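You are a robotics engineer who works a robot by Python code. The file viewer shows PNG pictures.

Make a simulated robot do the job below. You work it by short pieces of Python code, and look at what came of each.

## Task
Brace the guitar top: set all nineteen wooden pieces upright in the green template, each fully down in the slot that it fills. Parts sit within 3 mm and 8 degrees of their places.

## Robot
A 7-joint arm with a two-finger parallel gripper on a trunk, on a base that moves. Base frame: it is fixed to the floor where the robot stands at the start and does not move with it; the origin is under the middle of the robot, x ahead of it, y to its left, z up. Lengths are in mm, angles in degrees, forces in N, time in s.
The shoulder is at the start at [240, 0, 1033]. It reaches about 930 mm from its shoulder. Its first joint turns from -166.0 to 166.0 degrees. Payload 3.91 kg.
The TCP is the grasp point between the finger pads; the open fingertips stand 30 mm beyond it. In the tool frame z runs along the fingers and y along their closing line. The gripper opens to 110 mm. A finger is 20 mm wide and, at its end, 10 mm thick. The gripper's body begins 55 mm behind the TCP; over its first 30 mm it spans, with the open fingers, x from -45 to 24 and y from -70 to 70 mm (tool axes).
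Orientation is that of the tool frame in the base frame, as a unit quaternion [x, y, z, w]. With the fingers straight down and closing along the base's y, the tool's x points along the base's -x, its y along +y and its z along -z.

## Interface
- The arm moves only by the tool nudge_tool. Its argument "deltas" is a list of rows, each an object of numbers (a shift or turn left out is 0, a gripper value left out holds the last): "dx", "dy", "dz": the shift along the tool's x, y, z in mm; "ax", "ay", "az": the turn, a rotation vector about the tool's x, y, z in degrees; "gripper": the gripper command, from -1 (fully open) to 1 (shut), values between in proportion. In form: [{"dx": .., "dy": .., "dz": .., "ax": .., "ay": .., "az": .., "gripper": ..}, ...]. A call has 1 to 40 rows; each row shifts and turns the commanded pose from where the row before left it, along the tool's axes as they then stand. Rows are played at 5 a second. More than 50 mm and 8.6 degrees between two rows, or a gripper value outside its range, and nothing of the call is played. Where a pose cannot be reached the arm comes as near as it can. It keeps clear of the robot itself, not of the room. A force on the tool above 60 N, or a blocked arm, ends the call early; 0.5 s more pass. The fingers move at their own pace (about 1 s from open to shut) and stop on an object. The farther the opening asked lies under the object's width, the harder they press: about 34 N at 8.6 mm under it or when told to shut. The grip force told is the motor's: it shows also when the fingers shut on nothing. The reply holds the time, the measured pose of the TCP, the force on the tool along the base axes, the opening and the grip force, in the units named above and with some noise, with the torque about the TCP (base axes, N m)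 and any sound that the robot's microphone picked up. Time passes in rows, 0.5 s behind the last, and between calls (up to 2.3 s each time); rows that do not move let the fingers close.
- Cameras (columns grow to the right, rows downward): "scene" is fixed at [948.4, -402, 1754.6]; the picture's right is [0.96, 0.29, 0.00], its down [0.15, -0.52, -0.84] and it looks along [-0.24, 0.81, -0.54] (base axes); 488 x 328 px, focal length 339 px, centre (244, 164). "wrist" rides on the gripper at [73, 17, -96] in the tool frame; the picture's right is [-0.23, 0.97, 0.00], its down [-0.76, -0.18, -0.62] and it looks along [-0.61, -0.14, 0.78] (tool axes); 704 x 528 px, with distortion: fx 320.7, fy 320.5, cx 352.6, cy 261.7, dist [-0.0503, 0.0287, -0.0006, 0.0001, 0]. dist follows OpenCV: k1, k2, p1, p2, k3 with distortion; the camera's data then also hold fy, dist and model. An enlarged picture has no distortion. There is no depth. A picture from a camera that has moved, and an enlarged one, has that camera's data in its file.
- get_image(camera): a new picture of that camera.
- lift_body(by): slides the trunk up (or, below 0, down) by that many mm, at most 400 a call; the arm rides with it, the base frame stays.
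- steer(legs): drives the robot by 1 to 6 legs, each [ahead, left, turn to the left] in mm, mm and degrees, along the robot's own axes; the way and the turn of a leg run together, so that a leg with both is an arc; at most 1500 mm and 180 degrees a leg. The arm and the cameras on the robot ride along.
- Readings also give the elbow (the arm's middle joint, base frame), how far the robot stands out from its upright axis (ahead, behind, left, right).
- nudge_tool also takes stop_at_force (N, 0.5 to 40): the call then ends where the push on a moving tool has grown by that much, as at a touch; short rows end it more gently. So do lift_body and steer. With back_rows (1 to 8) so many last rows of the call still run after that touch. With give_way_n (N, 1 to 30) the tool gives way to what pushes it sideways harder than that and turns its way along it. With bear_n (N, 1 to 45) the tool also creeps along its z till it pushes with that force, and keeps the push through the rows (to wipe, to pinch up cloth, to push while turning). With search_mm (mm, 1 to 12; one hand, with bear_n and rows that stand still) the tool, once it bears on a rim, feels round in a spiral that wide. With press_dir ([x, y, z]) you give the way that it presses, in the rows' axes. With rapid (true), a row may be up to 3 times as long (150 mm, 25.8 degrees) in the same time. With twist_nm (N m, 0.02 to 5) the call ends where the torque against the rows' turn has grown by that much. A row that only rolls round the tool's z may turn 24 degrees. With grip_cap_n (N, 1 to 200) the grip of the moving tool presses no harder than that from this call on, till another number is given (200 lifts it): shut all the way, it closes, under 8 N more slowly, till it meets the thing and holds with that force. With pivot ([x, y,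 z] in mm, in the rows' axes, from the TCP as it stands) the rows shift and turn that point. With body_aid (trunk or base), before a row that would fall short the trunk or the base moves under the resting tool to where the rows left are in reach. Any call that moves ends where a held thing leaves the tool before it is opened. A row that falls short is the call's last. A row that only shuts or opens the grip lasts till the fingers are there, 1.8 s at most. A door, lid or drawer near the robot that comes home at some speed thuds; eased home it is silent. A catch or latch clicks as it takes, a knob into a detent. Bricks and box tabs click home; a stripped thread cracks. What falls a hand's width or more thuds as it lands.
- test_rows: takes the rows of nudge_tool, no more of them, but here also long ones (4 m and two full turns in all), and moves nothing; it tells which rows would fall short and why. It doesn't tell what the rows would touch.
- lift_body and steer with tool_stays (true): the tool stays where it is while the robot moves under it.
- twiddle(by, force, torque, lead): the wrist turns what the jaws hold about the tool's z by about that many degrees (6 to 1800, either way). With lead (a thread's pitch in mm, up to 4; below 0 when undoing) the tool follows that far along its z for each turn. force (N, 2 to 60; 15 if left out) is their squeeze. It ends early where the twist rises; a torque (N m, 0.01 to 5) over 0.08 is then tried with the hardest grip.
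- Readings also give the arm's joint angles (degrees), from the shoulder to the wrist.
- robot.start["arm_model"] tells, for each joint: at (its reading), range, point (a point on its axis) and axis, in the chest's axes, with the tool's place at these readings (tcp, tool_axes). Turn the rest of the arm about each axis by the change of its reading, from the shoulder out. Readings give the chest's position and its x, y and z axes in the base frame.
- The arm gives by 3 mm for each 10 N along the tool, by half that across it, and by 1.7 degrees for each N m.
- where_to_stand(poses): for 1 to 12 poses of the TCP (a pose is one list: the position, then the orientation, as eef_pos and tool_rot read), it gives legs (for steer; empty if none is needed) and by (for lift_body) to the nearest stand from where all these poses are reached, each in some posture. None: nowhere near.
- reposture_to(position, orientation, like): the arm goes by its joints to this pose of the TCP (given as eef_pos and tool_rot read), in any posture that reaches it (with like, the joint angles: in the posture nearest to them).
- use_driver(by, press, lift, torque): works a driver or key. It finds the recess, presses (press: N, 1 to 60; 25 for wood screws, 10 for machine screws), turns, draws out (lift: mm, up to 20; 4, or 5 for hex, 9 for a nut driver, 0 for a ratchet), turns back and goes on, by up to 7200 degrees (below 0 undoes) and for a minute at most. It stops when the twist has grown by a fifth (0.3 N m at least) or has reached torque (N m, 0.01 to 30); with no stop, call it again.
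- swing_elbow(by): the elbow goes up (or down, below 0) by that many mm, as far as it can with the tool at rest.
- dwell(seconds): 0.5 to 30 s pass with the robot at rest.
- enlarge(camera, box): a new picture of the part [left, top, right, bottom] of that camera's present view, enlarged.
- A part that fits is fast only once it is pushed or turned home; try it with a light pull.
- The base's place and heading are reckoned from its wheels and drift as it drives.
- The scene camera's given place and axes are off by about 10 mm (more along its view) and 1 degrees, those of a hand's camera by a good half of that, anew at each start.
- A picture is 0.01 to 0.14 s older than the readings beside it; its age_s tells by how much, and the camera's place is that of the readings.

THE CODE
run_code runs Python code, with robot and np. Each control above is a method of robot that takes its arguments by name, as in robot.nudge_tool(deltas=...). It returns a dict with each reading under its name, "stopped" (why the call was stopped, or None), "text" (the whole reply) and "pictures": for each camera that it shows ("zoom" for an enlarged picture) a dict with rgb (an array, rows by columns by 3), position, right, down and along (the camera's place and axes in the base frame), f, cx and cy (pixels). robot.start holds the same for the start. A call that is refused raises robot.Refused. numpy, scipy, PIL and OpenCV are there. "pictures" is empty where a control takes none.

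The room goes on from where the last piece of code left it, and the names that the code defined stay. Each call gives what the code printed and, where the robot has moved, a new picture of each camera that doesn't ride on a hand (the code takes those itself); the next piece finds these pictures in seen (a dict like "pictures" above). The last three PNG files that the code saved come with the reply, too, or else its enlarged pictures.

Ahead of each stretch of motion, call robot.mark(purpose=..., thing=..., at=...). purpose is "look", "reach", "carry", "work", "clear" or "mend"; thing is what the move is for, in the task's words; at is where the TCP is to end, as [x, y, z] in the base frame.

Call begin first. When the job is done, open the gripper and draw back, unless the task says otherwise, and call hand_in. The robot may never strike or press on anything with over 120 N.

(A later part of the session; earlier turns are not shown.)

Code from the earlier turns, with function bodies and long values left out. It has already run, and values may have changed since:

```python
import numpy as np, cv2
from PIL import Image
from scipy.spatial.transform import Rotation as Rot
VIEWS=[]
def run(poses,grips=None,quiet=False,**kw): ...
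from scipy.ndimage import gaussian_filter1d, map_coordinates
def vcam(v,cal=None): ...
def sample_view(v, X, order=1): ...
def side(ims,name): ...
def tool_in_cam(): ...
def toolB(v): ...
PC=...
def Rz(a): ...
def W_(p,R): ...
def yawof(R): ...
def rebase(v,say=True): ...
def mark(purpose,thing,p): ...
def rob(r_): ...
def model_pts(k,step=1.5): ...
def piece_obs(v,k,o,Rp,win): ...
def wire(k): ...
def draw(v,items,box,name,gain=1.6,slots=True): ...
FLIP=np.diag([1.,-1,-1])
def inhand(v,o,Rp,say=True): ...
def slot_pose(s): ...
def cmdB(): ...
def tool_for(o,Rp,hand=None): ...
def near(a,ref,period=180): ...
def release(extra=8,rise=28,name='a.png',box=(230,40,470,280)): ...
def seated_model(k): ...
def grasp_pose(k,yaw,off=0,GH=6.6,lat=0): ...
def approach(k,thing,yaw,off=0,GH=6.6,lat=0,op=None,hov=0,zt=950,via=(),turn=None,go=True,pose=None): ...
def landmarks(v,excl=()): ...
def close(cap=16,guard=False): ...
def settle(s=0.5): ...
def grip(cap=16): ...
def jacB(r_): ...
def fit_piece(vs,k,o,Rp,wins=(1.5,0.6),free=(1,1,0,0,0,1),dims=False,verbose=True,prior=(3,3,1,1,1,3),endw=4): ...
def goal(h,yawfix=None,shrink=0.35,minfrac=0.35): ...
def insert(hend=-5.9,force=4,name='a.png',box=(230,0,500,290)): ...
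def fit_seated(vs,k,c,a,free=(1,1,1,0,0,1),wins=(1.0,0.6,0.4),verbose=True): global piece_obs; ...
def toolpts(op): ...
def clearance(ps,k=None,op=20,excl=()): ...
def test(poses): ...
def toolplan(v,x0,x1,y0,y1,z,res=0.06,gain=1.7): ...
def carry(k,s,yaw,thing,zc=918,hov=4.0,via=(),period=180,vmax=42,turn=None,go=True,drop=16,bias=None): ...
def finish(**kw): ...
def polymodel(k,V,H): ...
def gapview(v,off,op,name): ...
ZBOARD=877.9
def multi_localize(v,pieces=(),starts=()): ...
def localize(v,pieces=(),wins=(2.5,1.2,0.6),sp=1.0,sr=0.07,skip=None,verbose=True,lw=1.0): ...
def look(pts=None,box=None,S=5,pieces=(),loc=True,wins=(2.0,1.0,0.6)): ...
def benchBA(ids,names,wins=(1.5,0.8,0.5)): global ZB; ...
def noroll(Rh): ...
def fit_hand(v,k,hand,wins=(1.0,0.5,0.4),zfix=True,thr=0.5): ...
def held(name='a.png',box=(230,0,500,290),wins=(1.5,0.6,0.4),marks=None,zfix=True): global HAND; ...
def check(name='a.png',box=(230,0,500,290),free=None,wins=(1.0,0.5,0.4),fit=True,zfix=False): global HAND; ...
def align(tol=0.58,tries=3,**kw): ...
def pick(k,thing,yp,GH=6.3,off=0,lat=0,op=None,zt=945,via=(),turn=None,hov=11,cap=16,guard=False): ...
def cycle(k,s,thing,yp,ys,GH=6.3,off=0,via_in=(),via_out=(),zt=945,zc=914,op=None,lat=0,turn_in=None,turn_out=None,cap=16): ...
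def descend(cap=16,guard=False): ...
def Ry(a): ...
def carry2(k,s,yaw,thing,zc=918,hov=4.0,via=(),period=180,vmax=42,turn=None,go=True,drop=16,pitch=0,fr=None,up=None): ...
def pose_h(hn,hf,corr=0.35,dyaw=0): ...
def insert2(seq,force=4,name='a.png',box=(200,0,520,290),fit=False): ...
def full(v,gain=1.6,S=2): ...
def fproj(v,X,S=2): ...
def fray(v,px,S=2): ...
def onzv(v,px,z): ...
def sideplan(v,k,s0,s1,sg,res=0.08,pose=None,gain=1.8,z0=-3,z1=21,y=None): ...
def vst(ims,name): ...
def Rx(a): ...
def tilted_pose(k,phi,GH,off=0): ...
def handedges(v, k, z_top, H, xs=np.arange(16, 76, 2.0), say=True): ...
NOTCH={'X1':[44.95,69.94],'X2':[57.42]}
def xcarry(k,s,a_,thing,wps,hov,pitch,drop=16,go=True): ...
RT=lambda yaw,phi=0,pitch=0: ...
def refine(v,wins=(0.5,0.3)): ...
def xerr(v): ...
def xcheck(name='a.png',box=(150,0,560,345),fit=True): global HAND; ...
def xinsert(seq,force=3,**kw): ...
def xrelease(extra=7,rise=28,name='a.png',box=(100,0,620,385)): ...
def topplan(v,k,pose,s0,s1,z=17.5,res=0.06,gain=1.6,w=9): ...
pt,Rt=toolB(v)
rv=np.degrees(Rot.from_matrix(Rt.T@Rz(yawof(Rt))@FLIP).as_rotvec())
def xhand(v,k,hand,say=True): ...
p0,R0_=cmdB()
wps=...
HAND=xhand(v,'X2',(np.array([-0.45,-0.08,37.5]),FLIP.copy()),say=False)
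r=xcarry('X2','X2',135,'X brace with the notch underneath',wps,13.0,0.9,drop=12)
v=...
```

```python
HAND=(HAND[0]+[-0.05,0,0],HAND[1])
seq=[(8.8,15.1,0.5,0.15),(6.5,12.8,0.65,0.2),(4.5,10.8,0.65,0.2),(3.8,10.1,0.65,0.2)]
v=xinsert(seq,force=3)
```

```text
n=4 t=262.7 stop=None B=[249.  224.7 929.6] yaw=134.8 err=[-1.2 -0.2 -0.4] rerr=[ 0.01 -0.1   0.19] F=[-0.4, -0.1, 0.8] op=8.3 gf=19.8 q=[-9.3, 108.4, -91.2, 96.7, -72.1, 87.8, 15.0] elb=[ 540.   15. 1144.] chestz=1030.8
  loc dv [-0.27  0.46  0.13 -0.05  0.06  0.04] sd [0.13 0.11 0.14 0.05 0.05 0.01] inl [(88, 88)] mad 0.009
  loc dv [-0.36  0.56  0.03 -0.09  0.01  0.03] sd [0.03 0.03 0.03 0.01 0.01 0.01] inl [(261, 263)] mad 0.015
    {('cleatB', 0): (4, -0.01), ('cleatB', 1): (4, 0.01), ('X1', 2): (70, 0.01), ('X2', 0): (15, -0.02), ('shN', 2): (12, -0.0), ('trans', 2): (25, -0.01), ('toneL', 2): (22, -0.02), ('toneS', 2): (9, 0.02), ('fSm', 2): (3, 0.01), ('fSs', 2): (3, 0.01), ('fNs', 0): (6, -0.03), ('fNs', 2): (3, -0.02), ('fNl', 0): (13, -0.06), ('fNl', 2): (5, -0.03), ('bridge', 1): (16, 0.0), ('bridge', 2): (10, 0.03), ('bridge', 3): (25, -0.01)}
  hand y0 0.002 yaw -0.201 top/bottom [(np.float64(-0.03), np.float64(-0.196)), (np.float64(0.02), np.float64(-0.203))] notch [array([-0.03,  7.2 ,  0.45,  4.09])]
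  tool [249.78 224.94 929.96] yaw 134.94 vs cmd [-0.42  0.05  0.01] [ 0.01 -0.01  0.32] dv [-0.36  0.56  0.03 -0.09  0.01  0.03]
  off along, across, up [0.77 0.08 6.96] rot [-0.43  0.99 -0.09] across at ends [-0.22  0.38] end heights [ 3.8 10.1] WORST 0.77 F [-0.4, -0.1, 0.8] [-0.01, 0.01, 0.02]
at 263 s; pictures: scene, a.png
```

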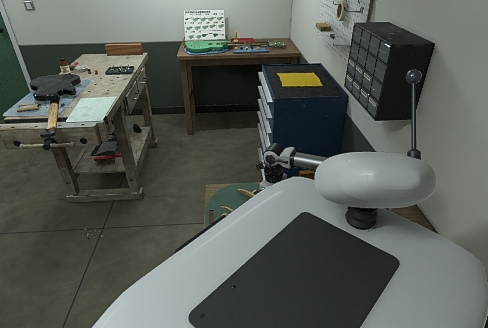

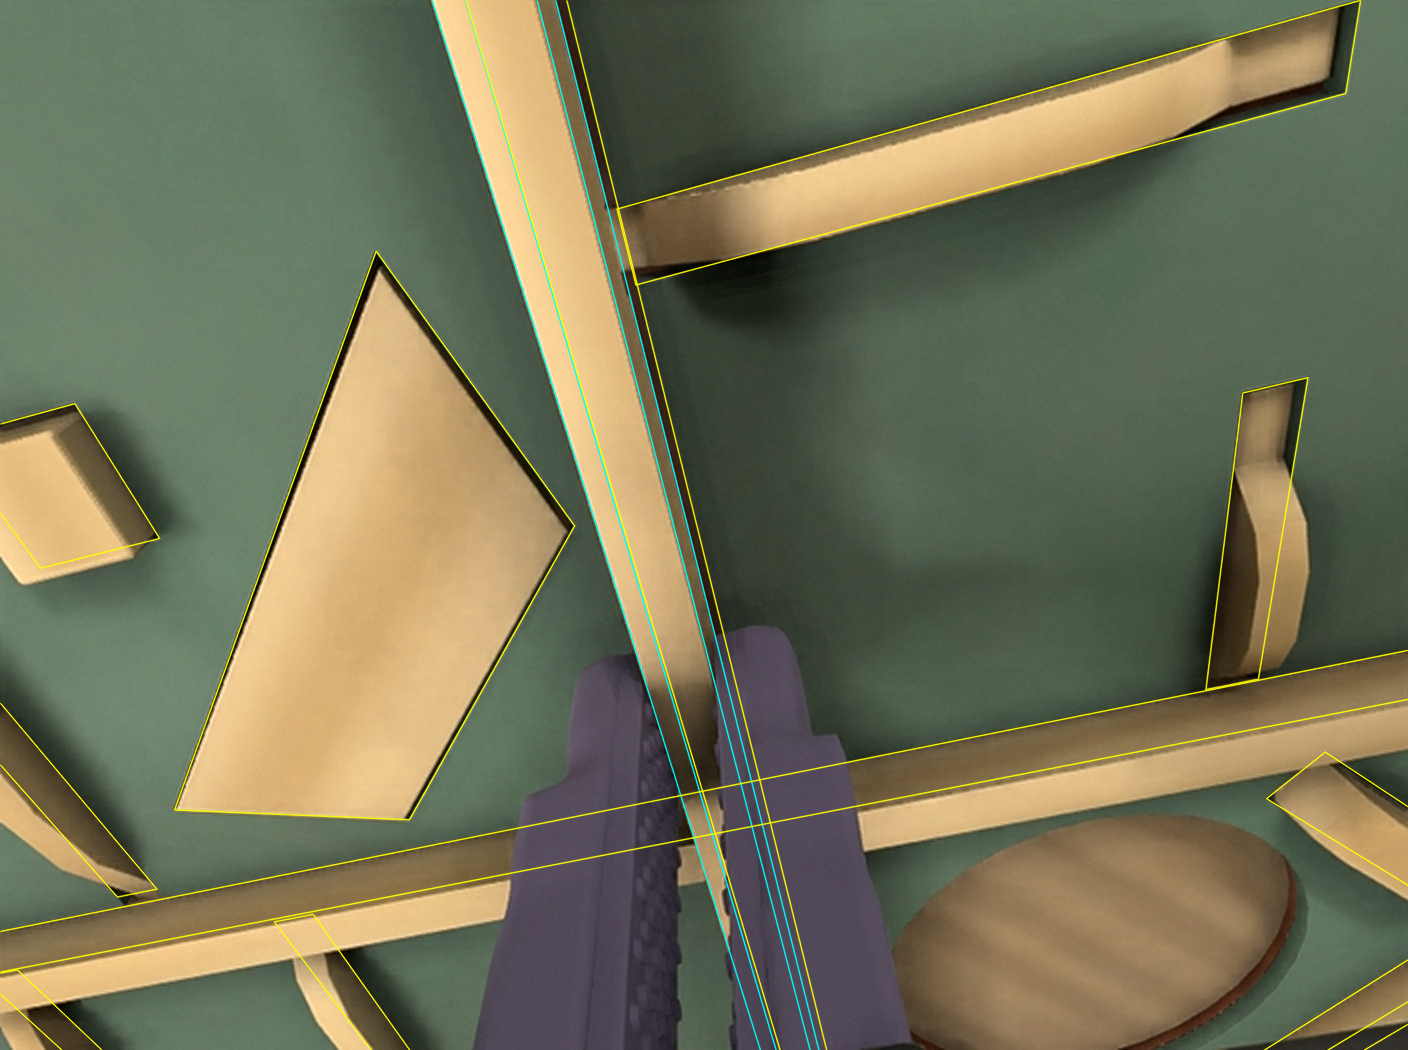

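```python
g=W_(*pose_h(1.7,8.0,corr=0.65)); run([W_(*pose_h(2.5,8.8,corr=0.65)),g,g],stop_at_force=3); v=xcheck()
```

```text
n=3 t=263.5 stop=None B=[250.1 223.6 926.3] yaw=134.8 err=[-0.  -1.  -1.6] rerr=[-0.   -0.09 -0.13] F=[-0.6, -0.4, -0.4] op=8.3 gf=19.9 q=[-9.1, 108.2, -91.4, 96.8, -72.3, 87.7, 15.0] elb=[ 541.   21. 1145.] chestz=1030.8
  loc dv [ 0.41  0.04  0.29  0.05 -0.06 -0.09] sd [0.75 0.26 0.6  0.06 0.06 0.04] inl [(72, 72)] mad 0.008
  loc dv [ 0.31  0.07  0.39  0.05 -0.06 -0.1 ] sd [0.03 0.03 0.03 0.01 0.01 0.01] inl [(243, 246)] mad 0.015
    {('cleatB', 0): (4, -0.02), ('cleatB', 1): (4, 0.01), ('X1', 2): (68, 0.01), ('shN', 2): (12, -0.0), ('trans', 2): (24, -0.01), ('toneL', 2): (24, -0.03), ('toneS', 2): (9, 0.03), ('fSm', 2): (3, 0.01), ('fSs', 2): (3, 0.01), ('fNs', 0): (5, -0.02), ('fNs', 2): (3, -0.02), ('fNl', 0): (12, -0.06), ('fNl', 2): (5, -0.03), ('bridge', 1): (16, -0.0), ('bridge', 2): (10, 0.03), ('bridge', 3): (25, -0.01)}
  hand y0 0.001 yaw -0.192 top/bottom [(np.float64(-0.03), np.float64(-0.189)), (np.float64(0.02), np.float64(-0.194))] notch [array([0.  , 6.24, 0.45, 5.24])]
  tool [251.16 224.98 927.74] yaw 134.92 vs cmd [ 0.99  0.35 -0.12] [-0.01  0.01 -0.02] dv [ 0.31  0.07  0.39  0.05 -0.06 -0.1 ]
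  off along, across, up [-0.19 -0.91  4.73] rot [-0.41  0.99 -0.12] across at ends [-1.29 -0.53] end heights [1.6 7.9] WORST 1.29 F [-0.6, -0.4, -0.4] [-0.01, 0.02, 0.0]
at 264 s; pictures: scene, a.png
```

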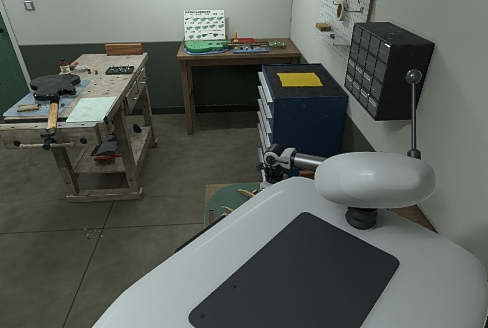

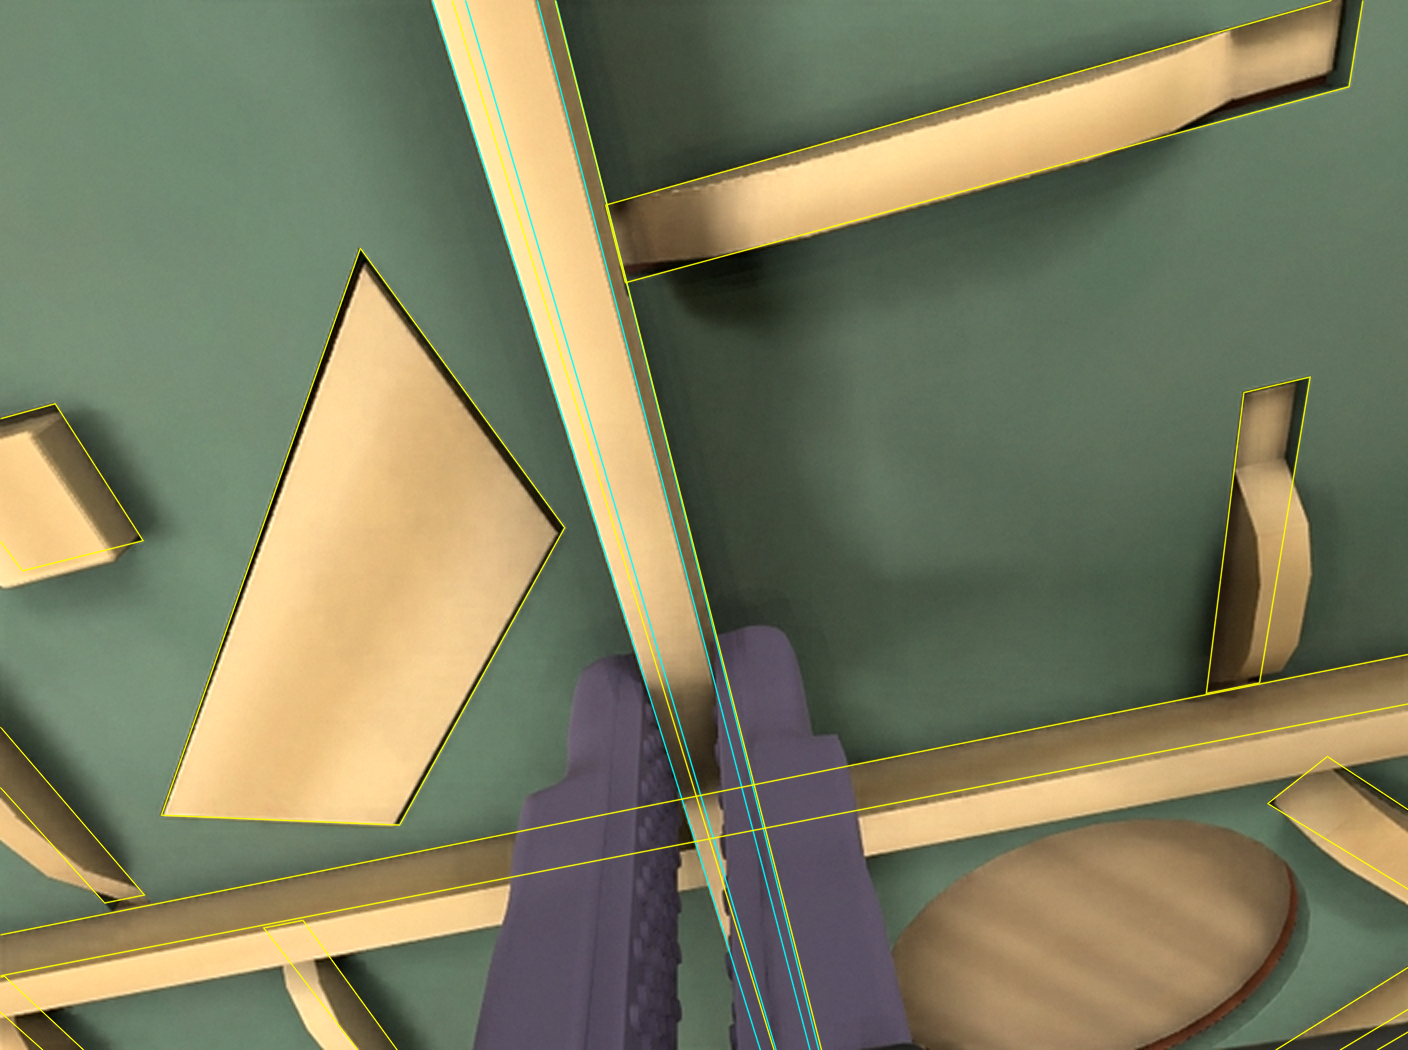

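```python
p,R=cmdB(); g=W_(p+[-0.55,-0.3,0],R); run([g,g,g],stop_at_force=3); v=xcheck()
```

```text
n=3 t=264.3 stop=None B=[249.  223.1 927.2] yaw=134.8 err=[-1.6 -1.6 -0.5] rerr=[ 0.01 -0.09 -0.11] F=[-0.2, -0.6, -1.2] op=8.3 gf=19.7 q=[-9.2, 108.2, -91.4, 97.0, -72.2, 87.6, 15.2] elb=[ 541.   16. 1139.] chestz=1030.8
  loc dv [ 0.83 -0.85 -0.2  -0.05  0.04  0.06] sd [0.13 0.22 0.21 0.06 0.06 0.04] inl [(87, 87)] mad 0.009
  loc dv [ 0.77 -1.04 -0.35 -0.02 -0.01  0.1 ] sd [0.03 0.03 0.03 0.01 0.01 0.01] inl [(251, 253)] mad 0.015
    {('cleatB', 0): (4, -0.03), ('cleatB', 1): (4, 0.0), ('X1', 2): (69, 0.01), ('X2', 0): (14, 0.02), ('shN', 2): (12, -0.0), ('trans', 2): (24, -0.01), ('toneL', 2): (17, -0.03), ('toneS', 2): (9, 0.02), ('fSm', 2): (3, -0.0), ('fSs', 2): (3, 0.02), ('fNs', 0): (5, -0.02), ('fNs', 2): (3, -0.04), ('fNl', 0): (13, -0.06), ('fNl', 2): (5, -0.03), ('bridge', 1): (16, -0.01), ('bridge', 2): (10, 0.01), ('bridge', 3): (25, -0.01)}
  hand y0 0.006 yaw -0.180 top/bottom [(np.float64(-0.03), np.float64(-0.179)), (np.float64(0.03), np.float64(-0.181))] notch [array([0.06, 4.21, 0.48, 4.93])]
  tool [250.08 224.05 927.58] yaw 134.93 vs cmd [-0.53 -0.63 -0.15] [0.   0.01 0.01] dv [ 0.77 -1.04 -0.35 -0.02 -0.01  0.1 ]
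  off along, across, up [-0.07  0.51  4.58] rot [-0.41  0.99 -0.12] across at ends [0.12 0.91] end heights [1.4 7.7] WORST 0.91 F [-0.2, -0.6, -1.2] [0.04, 0.0, -0.01]
at 264 s; pictures: scene, a.png
```

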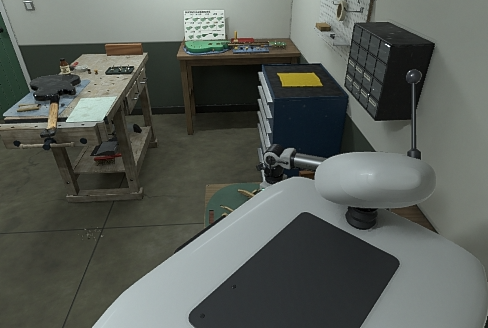

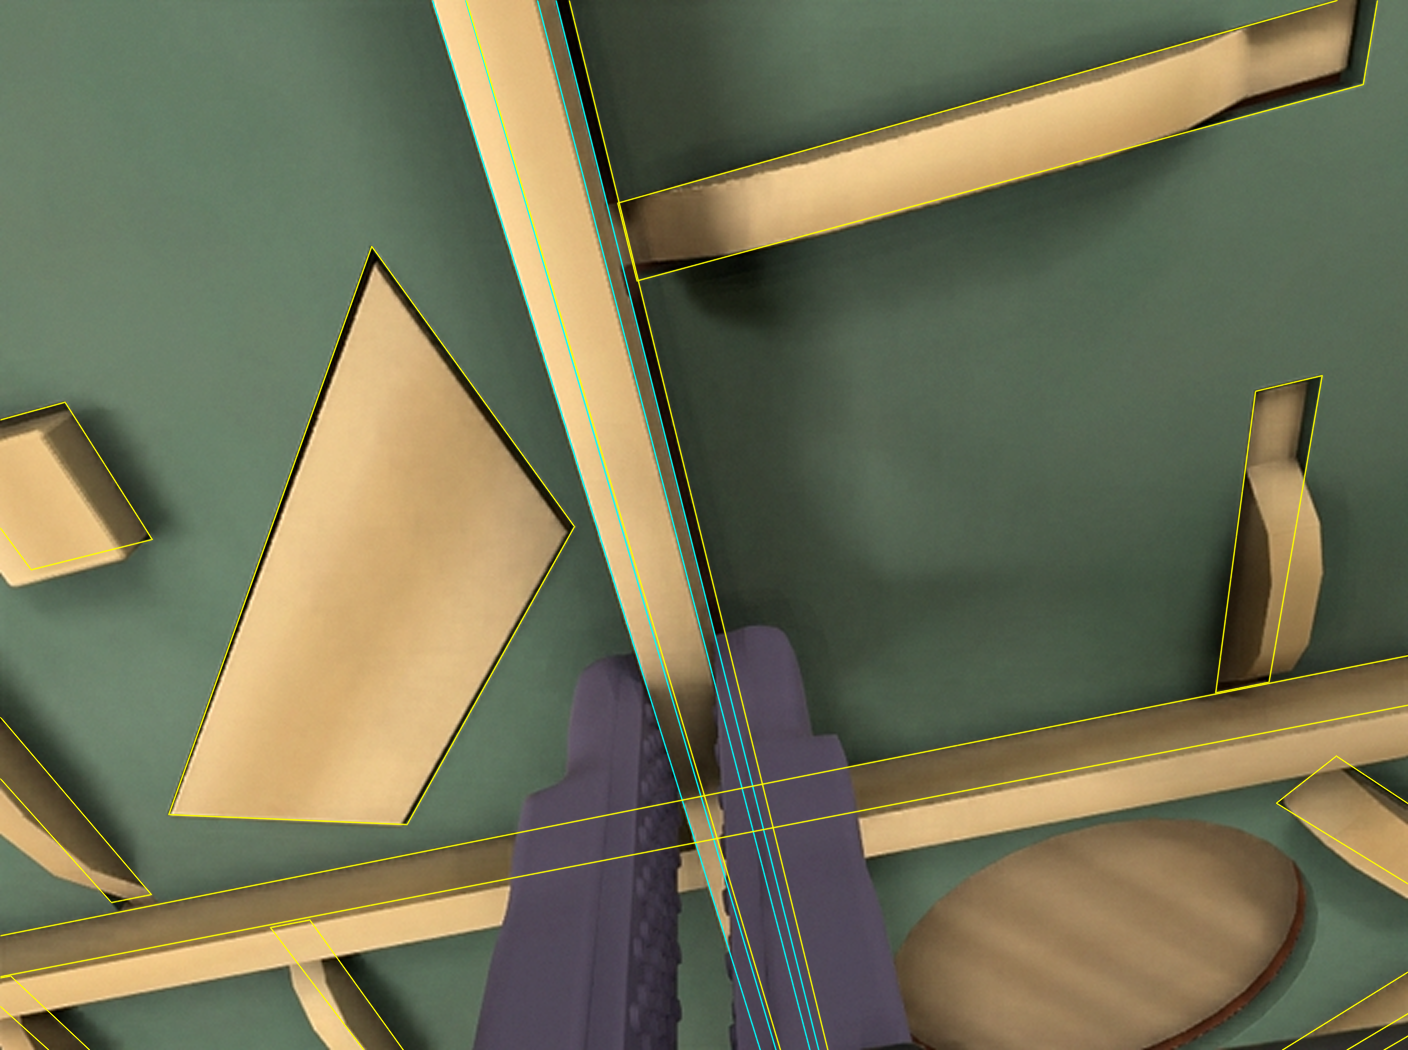

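```python
v=xinsert([(0.1,6.4,0,0),(-1.2,5.1,0,0),(-2.4,3.6,0.15,0),(-3.3,1.8,0.25,0),(-3.9,-0.1,0.25,0),(-4.2,-1.9,0.25,0),(-4.6,-3.4,0.25,0),(-4.9,-4.5,0.25,0),(-5.2,-5.1,0.25,0)],force=3.5)
```

```text
n=9 t=266.3 stop=None B=[251.9 223.8 917.9] yaw=135.0 err=[1.3 0.1 0. ] rerr=[-0.28  0.05  0.02] F=[-1.0, -0.1, 0.6] op=8.3 gf=19.9 q=[-8.5, 107.4, -91.7, 98.1, -73.1, 86.1, 15.4] elb=[ 547.   17. 1137.] chestz=1030.8
  loc dv [-0.55  0.4   0.46  0.04 -0.03 -0.03] sd [0.12 0.21 0.21 0.06 0.06 0.04] inl [(85, 85)] mad 0.006
  loc dv [-0.51  0.25  0.48  0.09 -0.02 -0.01] sd [0.03 0.03 0.04 0.01 0.01 0.01] inl [(232, 233)] mad 0.014
    {('cleatB', 0): (4, -0.02), ('cleatB', 1): (4, 0.01), ('X1', 2): (67, 0.01), ('X2', 0): (14, 0.01), ('shN', 2): (12, 0.0), ('trans', 2): (15, -0.01), ('toneL', 2): (18, -0.03), ('toneS', 2): (6, 0.03), ('fNs', 0): (6, -0.03), ('fNs', 2): (3, -0.03), ('fNl', 0): (15, -0.06), ('fNl', 2): (5, -0.04), ('bridge', 1): (16, -0.0), ('bridge', 2): (10, 0.01), ('bridge', 3): (25, -0.0)}
  hand y0 0.009 yaw -0.198 top/bottom [(np.float64(-0.03), np.float64(-0.189)), (np.float64(0.03), np.float64(-0.204))] notch [array([-0.06,  3.66,  0.39,  4.74])]
  tool [250.78 223.68 918.88] yaw 135.02 vs cmd [ 0.17 -0.02  1.01] [-0.16  0.24  0.09] dv [-0.51  0.25  0.48  0.09 -0.02 -0.01]
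  off along, across, up [-0.15  0.46 -4.14] rot [-0.13 -0.05 -0.01] across at ends [0.42 0.5 ] end heights [-4.  -4.3] WORST 0.50 F [-1.0, -0.1, 0.6] [0.04, 0.01, -0.01]
at 266 s; pictures: scene, a.png
```

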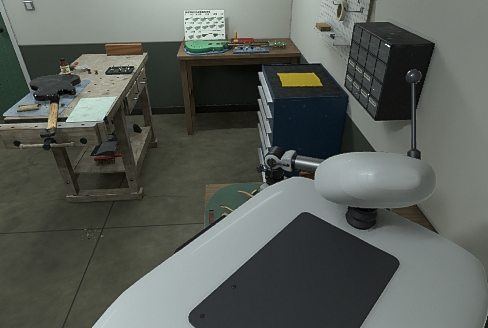

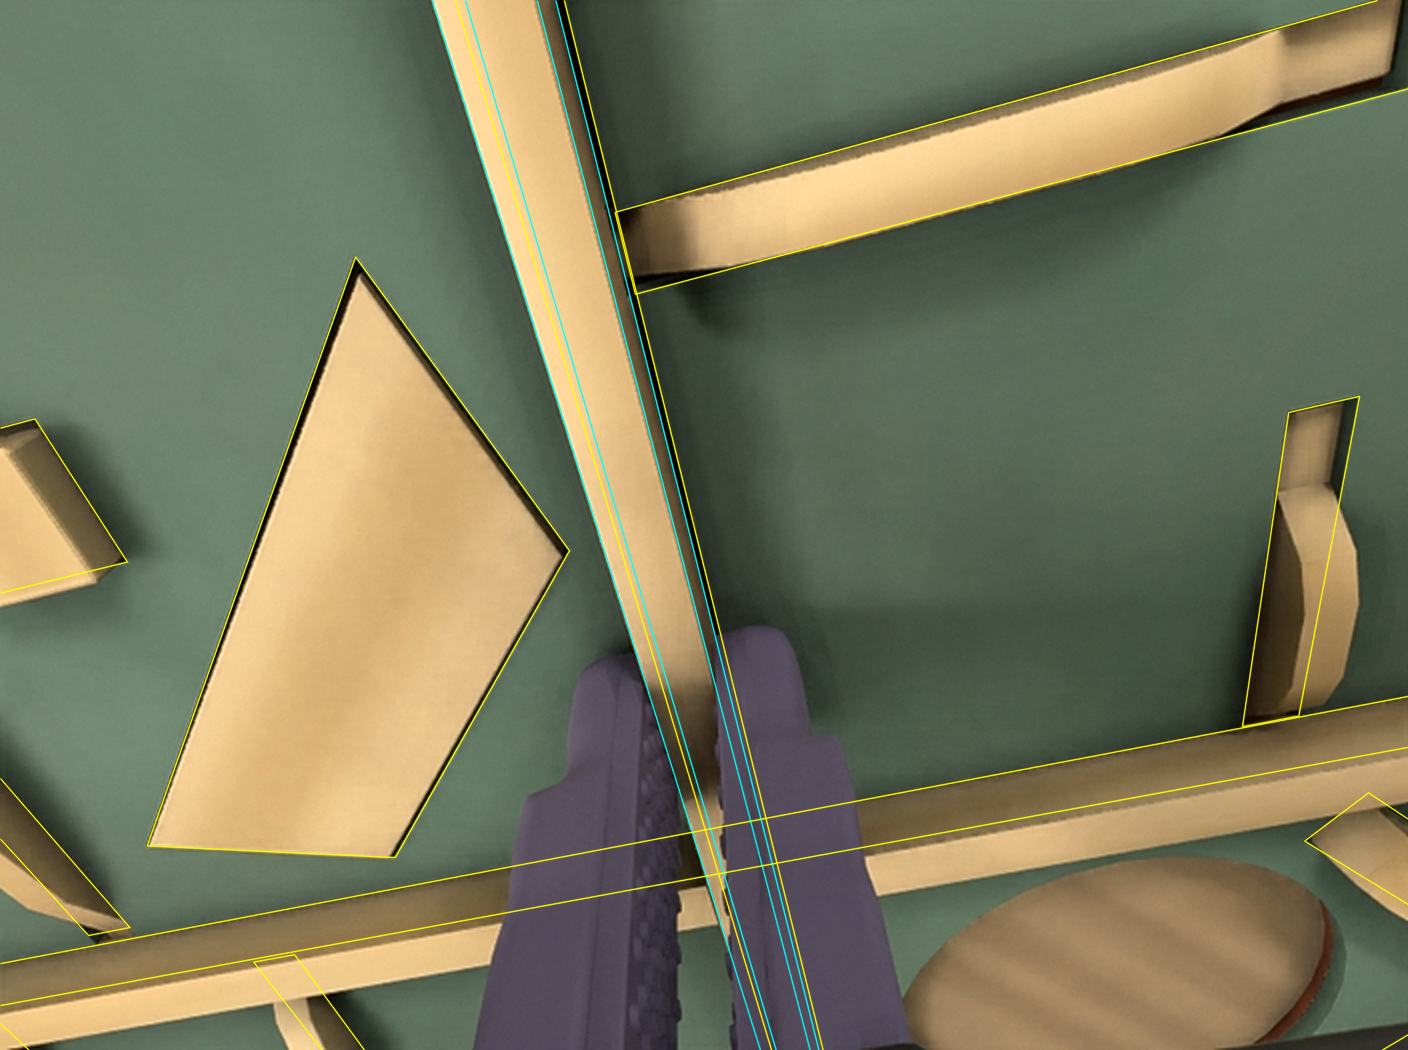

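```python
v=xrelease(extra=7,rise=30)
draw(v,[],(310,215,430,335),'b.png',slots=False)
Image.fromarray(full(v)).save('c.png')
```

```text
n=5 t=267.9 stop=None B=[250.1 224.  946.2] yaw=135.0 err=[-0.7  0.3 -2.7] rerr=[-0.05 -0.13 -0.07] F=[0.3, 0.0, 0.0] op=16.2 gf=0.1 q=[-8.5, 109.3, -89.4, 96.5, -70.9, 88.4, 14.6] elb=[ 546.   12. 1148.] chestz=1030.8
  loc dv [-0.26 -0.4  -0.5   0.06 -0.03  0.02] sd [0.05 0.07 0.1  0.03 0.02 0.01] inl [(104, 104)] mad 0.008
  loc dv [-0.28 -0.45 -0.42  0.08 -0.03  0.02] sd [0.03 0.03 0.03 0.01 0.01 0.01] inl [(287, 290)] mad 0.015
    {('cleatB', 0): (4, -0.03), ('cleatB', 1): (4, -0.0), ('X1', 2): (76, 0.01), ('X2', 0): (18, 0.02), ('shN', 2): (12, 0.01), ('trans', 2): (35, -0.01), ('toneL', 2): (19, -0.02), ('toneS', 2): (5, 0.05), ('fSm', 2): (3, 0.0), ('fSs', 2): (7, 0.01), ('fNs', 0): (7, 0.01), ('fNs', 2): (3, -0.04), ('fNl', 0): (14, -0.08), ('fNl', 2): (7, -0.03), ('bridge', 1): (16, -0.01), ('bridge', 2): (10, 0.02), ('bridge', 3): (25, 0.0)}
  tool [250.25 224.34 947.69] yaw 135.03 vs cmd [-0.53  0.65 -1.19] [-0.01 -0.    0.01] dv [-0.28 -0.45 -0.42  0.08 -0.03  0.02]
  X2 o [250.95 223.4  881.17] yaw 135.28 inl [(121, 121, -0.07), (72, 72, -0.12), (0, 0, None), (0, 0, None)] 
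  seated X2 : along, across, above floor [0.   0.64 0.  ] rot [0.   0.   0.04]
at 268 s; pictures: scene, a.png, b.png, c.png
```

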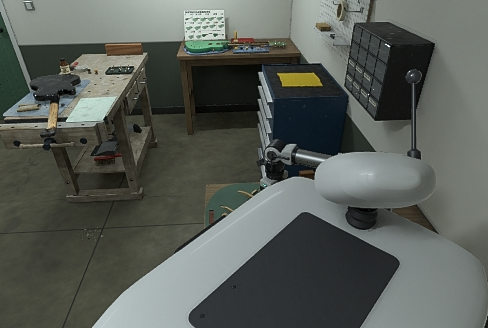

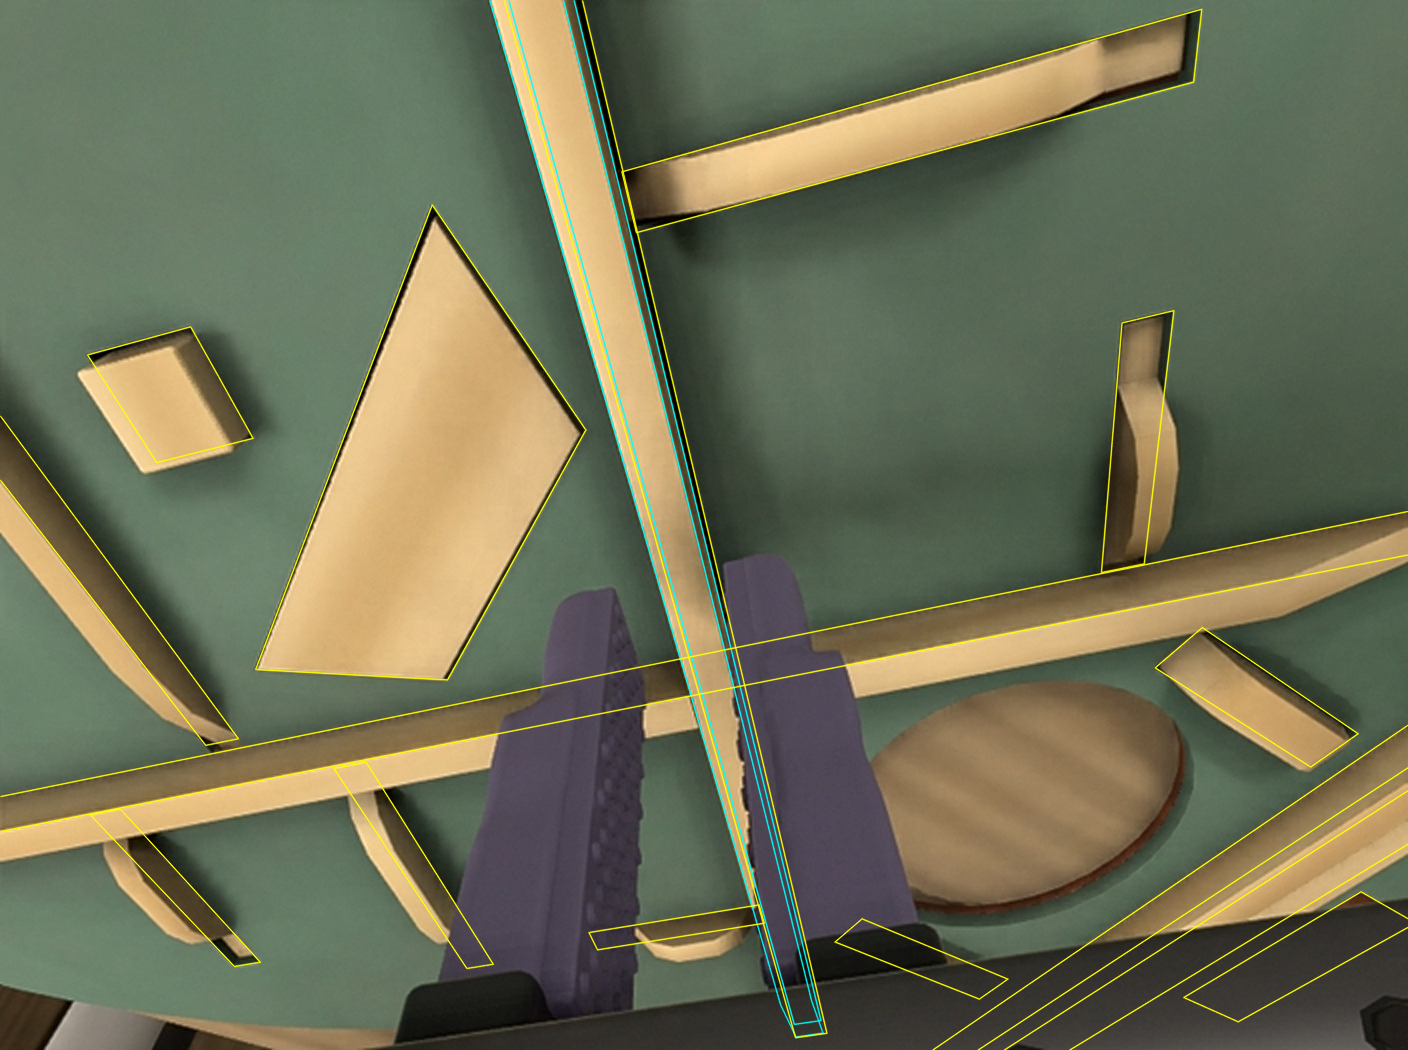

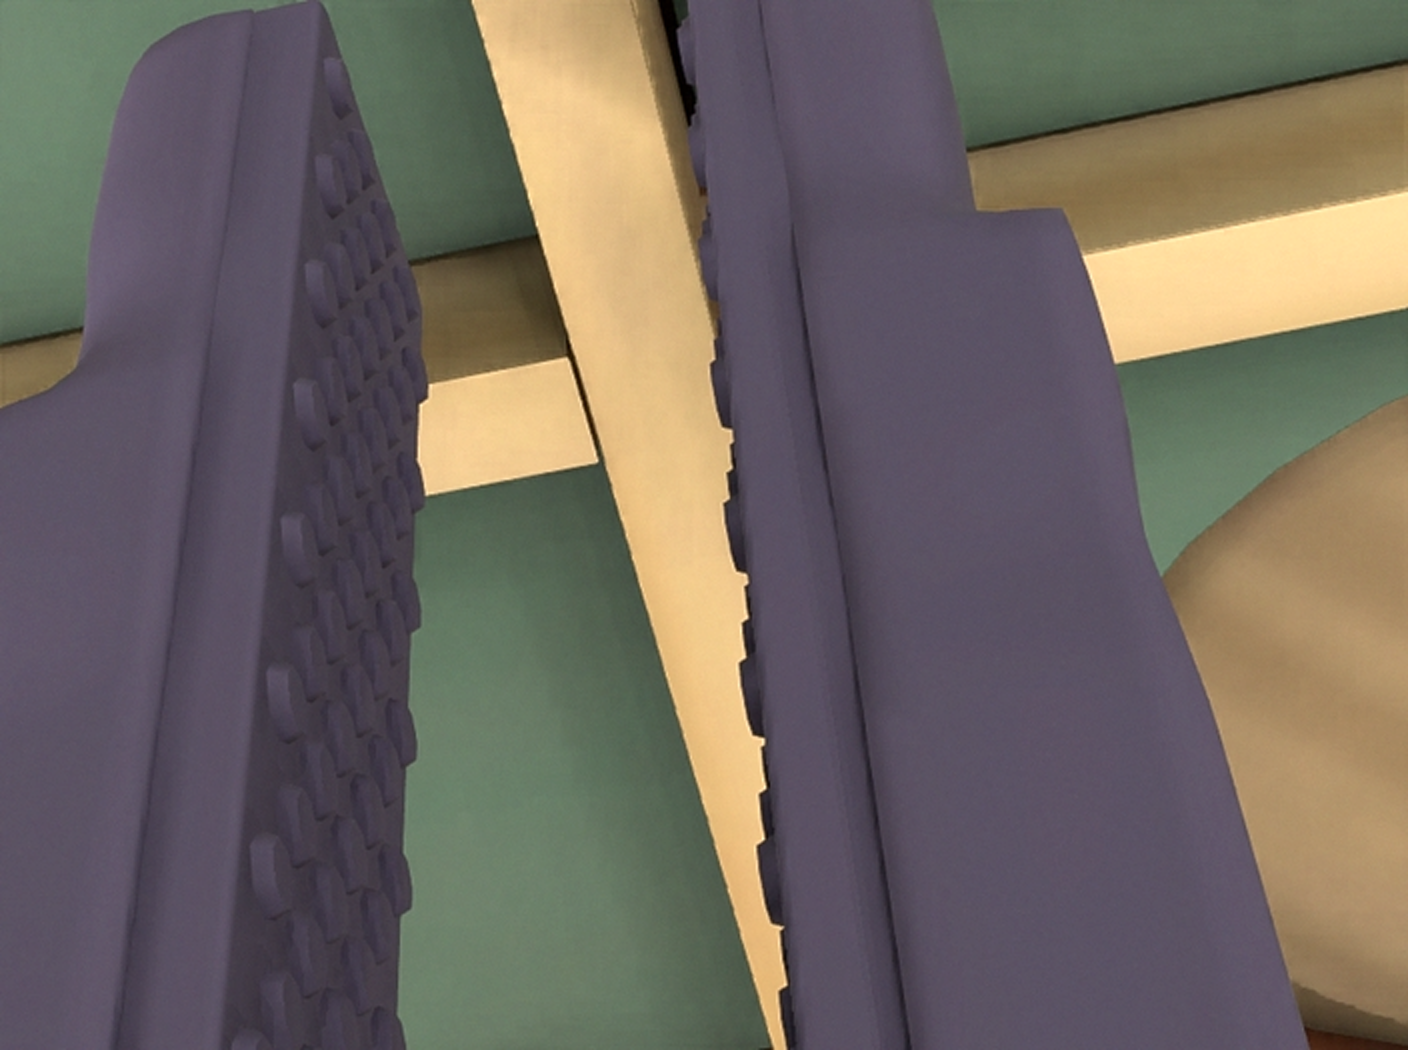

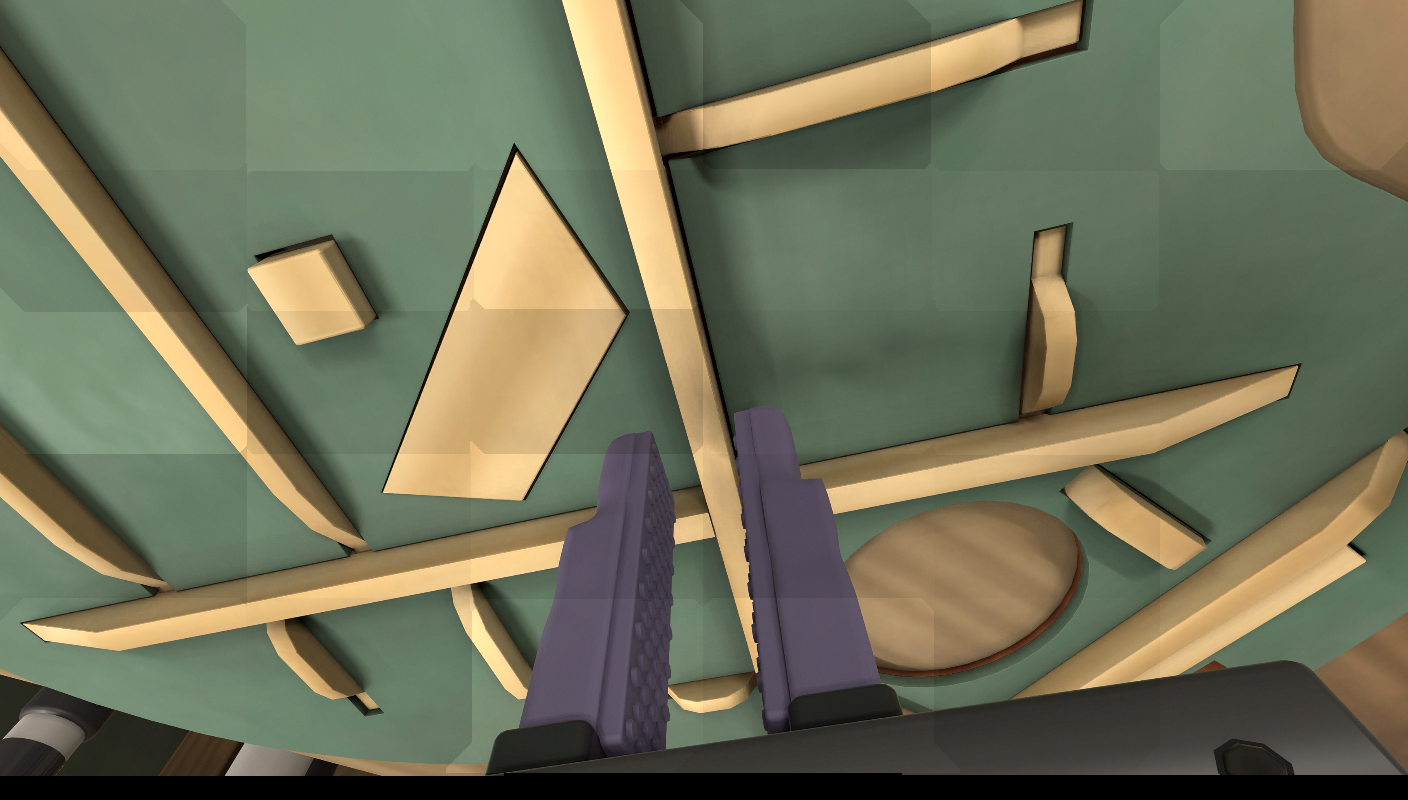

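```python
def boxpts(lo,hi): return np.array(np.meshgrid(*[[lo[i],hi[i]] for i in range(3)])).reshape(3,-1).T
for n,(lo,hi) in (('TB',([278,8,878],[354,25,961])),('NB',([383,364,878],[443,396,961]))):
    print(n)
    for i,w in enumerate(VIEWS):
        X=boxpts(lo,hi); vis=~np.isnan(sample_view(w,X)).any(1)
        if vis.sum()>=4:
            uv=fproj(w,X); print('  ',i,vis.sum(),vcam(w)[0].round(),round(yawof(toolB(w)[1])),uv.min(0).round(),uv.max(0).round(),len(w['tiles']))
```

```text
TB
   0 8 [ 126.   -5. 1299.] -135 [516. 285.] [611. 451.] 16
   1 8 [ 316.  192. 1199.] 160 [203. 184.] [463. 420.] 20
   2 4 [ 594.  310. 1123.] 100 [ 76. 667.] [323. 828.] 20
   18 4 [ 198.  172. 1014.] 135 [621. 664.] [ 904. 1022.] 30
   19 4 [ 197.  173. 1011.] 135 [614. 675.] [ 900. 1039.] 30
   21 4 [ 198.  174. 1032.] 135 [623. 625.] [882. 950.] 30
   61 4 [ 223.  245. 1010.] 90 [979. 708.] [1424. 1039.] 30
   62 4 [ 223.  244. 1008.] 90 [982. 712.] [1436. 1049.] 30
   63 4 [ 223.  244. 1005.] 90 [984. 718.] [1445. 1060.] 30
   64 4 [ 223.  244. 1033.] 90 [961. 653.] [1353.  944.] 30
   82 4 [ 147.  131. 1011.] 135 [832. 650.] [1159. 1014.] 30
   83 4 [ 146.  131. 1011.] 135 [834. 651.] [1161. 1015.] 30
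   84 4 [ 146.  132. 1011.] 135 [832. 652.] [1158. 1016.] 30
   85 4 [ 146.  132. 1005.] 135 [835. 668.] [1170. 1043.] 30
   86 4 [ 146.  131. 1031.] 135 [822. 605.] [1116.  931.] 30
NB
   0 8 [ 126.   -5. 1299.] -135 [849. 590.] [944. 711.] 16
   5 4 [ 314.  275. 1016.] 180 [1125.  260.] [1946.  805.] 30
   6 4 [ 311.  274. 1012.] -180 [1129.  283.] [1968.  836.] 30
   7 4 [ 311.  274. 1012.] -180 [1129.  283.] [1968.  836.] 30
   8 4 [ 311.  274. 1012.] -180 [1129.  283.] [1968.  835.] 30
   9 4 [ 312.  273. 1007.] -180 [1142.  285.] [2065.  862.] 30
   10 5 [ 313.  273. 1033.] -180 [1095.  247.] [1736.  723.] 30
at 268 s; pictures: none, as the robot has not moved
```

```python
def crop(v,x0,y0,x1,y1,up=3,gain=1.6,lines=()):
    C,R=vcam(v); S=2; f=320*S
    xx,yy=np.meshgrid((np.arange(x0,x1,1/up)-352*S)/f,(np.arange(y0,y1,1/up)-262*S)/f)
    X=C+(np.stack([xx,yy,np.ones_like(xx)],-1)@R.T)*100
    im=np.ascontiguousarray(np.clip(np.nan_to_num(sample_view(v,X))*gain,0,255).astype(np.uint8))
    for Lw in lines:
        uv=(fproj(v,Lw)-[x0,y0])*up; cv2.polylines(im,[np.round(np.clip(uv,-2e4,2e4)*16).astype(np.int32)],False,(0,255,255),1,cv2.LINE_AA,4)
    return im
def boxwire(c,a,L,W,z0,H):
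    Q=np.array([(1,1),(-1,1),(-1,-1),(1,-1),(1,1)])*[L/2,W/2]@Rz(a)[:2,:2].T+c
    return [np.c_[Q,np.full(5,z0)],np.c_[Q,np.full(5,z0+H)]]+[np.array([[*q,z0],[*q,z0+H]]) for q in Q[:4]]
TBw=boxwire([316,16.7],0,75.8,15.85,ZBOARD,83); NBw=boxwire([412.8,380],5,57.85,25.9,ZBOARD,83)
side([crop(VIEWS[1],180,160,490,440,up=2.5,lines=TBw),crop(VIEWS[0],490,260,640,470,up=3.5,lines=TBw)],'a.png')
side([crop(VIEWS[0],820,560,970,740,up=4,lines=NBw),crop(VIEWS[10],1000,200,1408,760,up=1.5,lines=NBw)],'b.png')
```

```text
at 268 s; pictures: a.png, b.png
```

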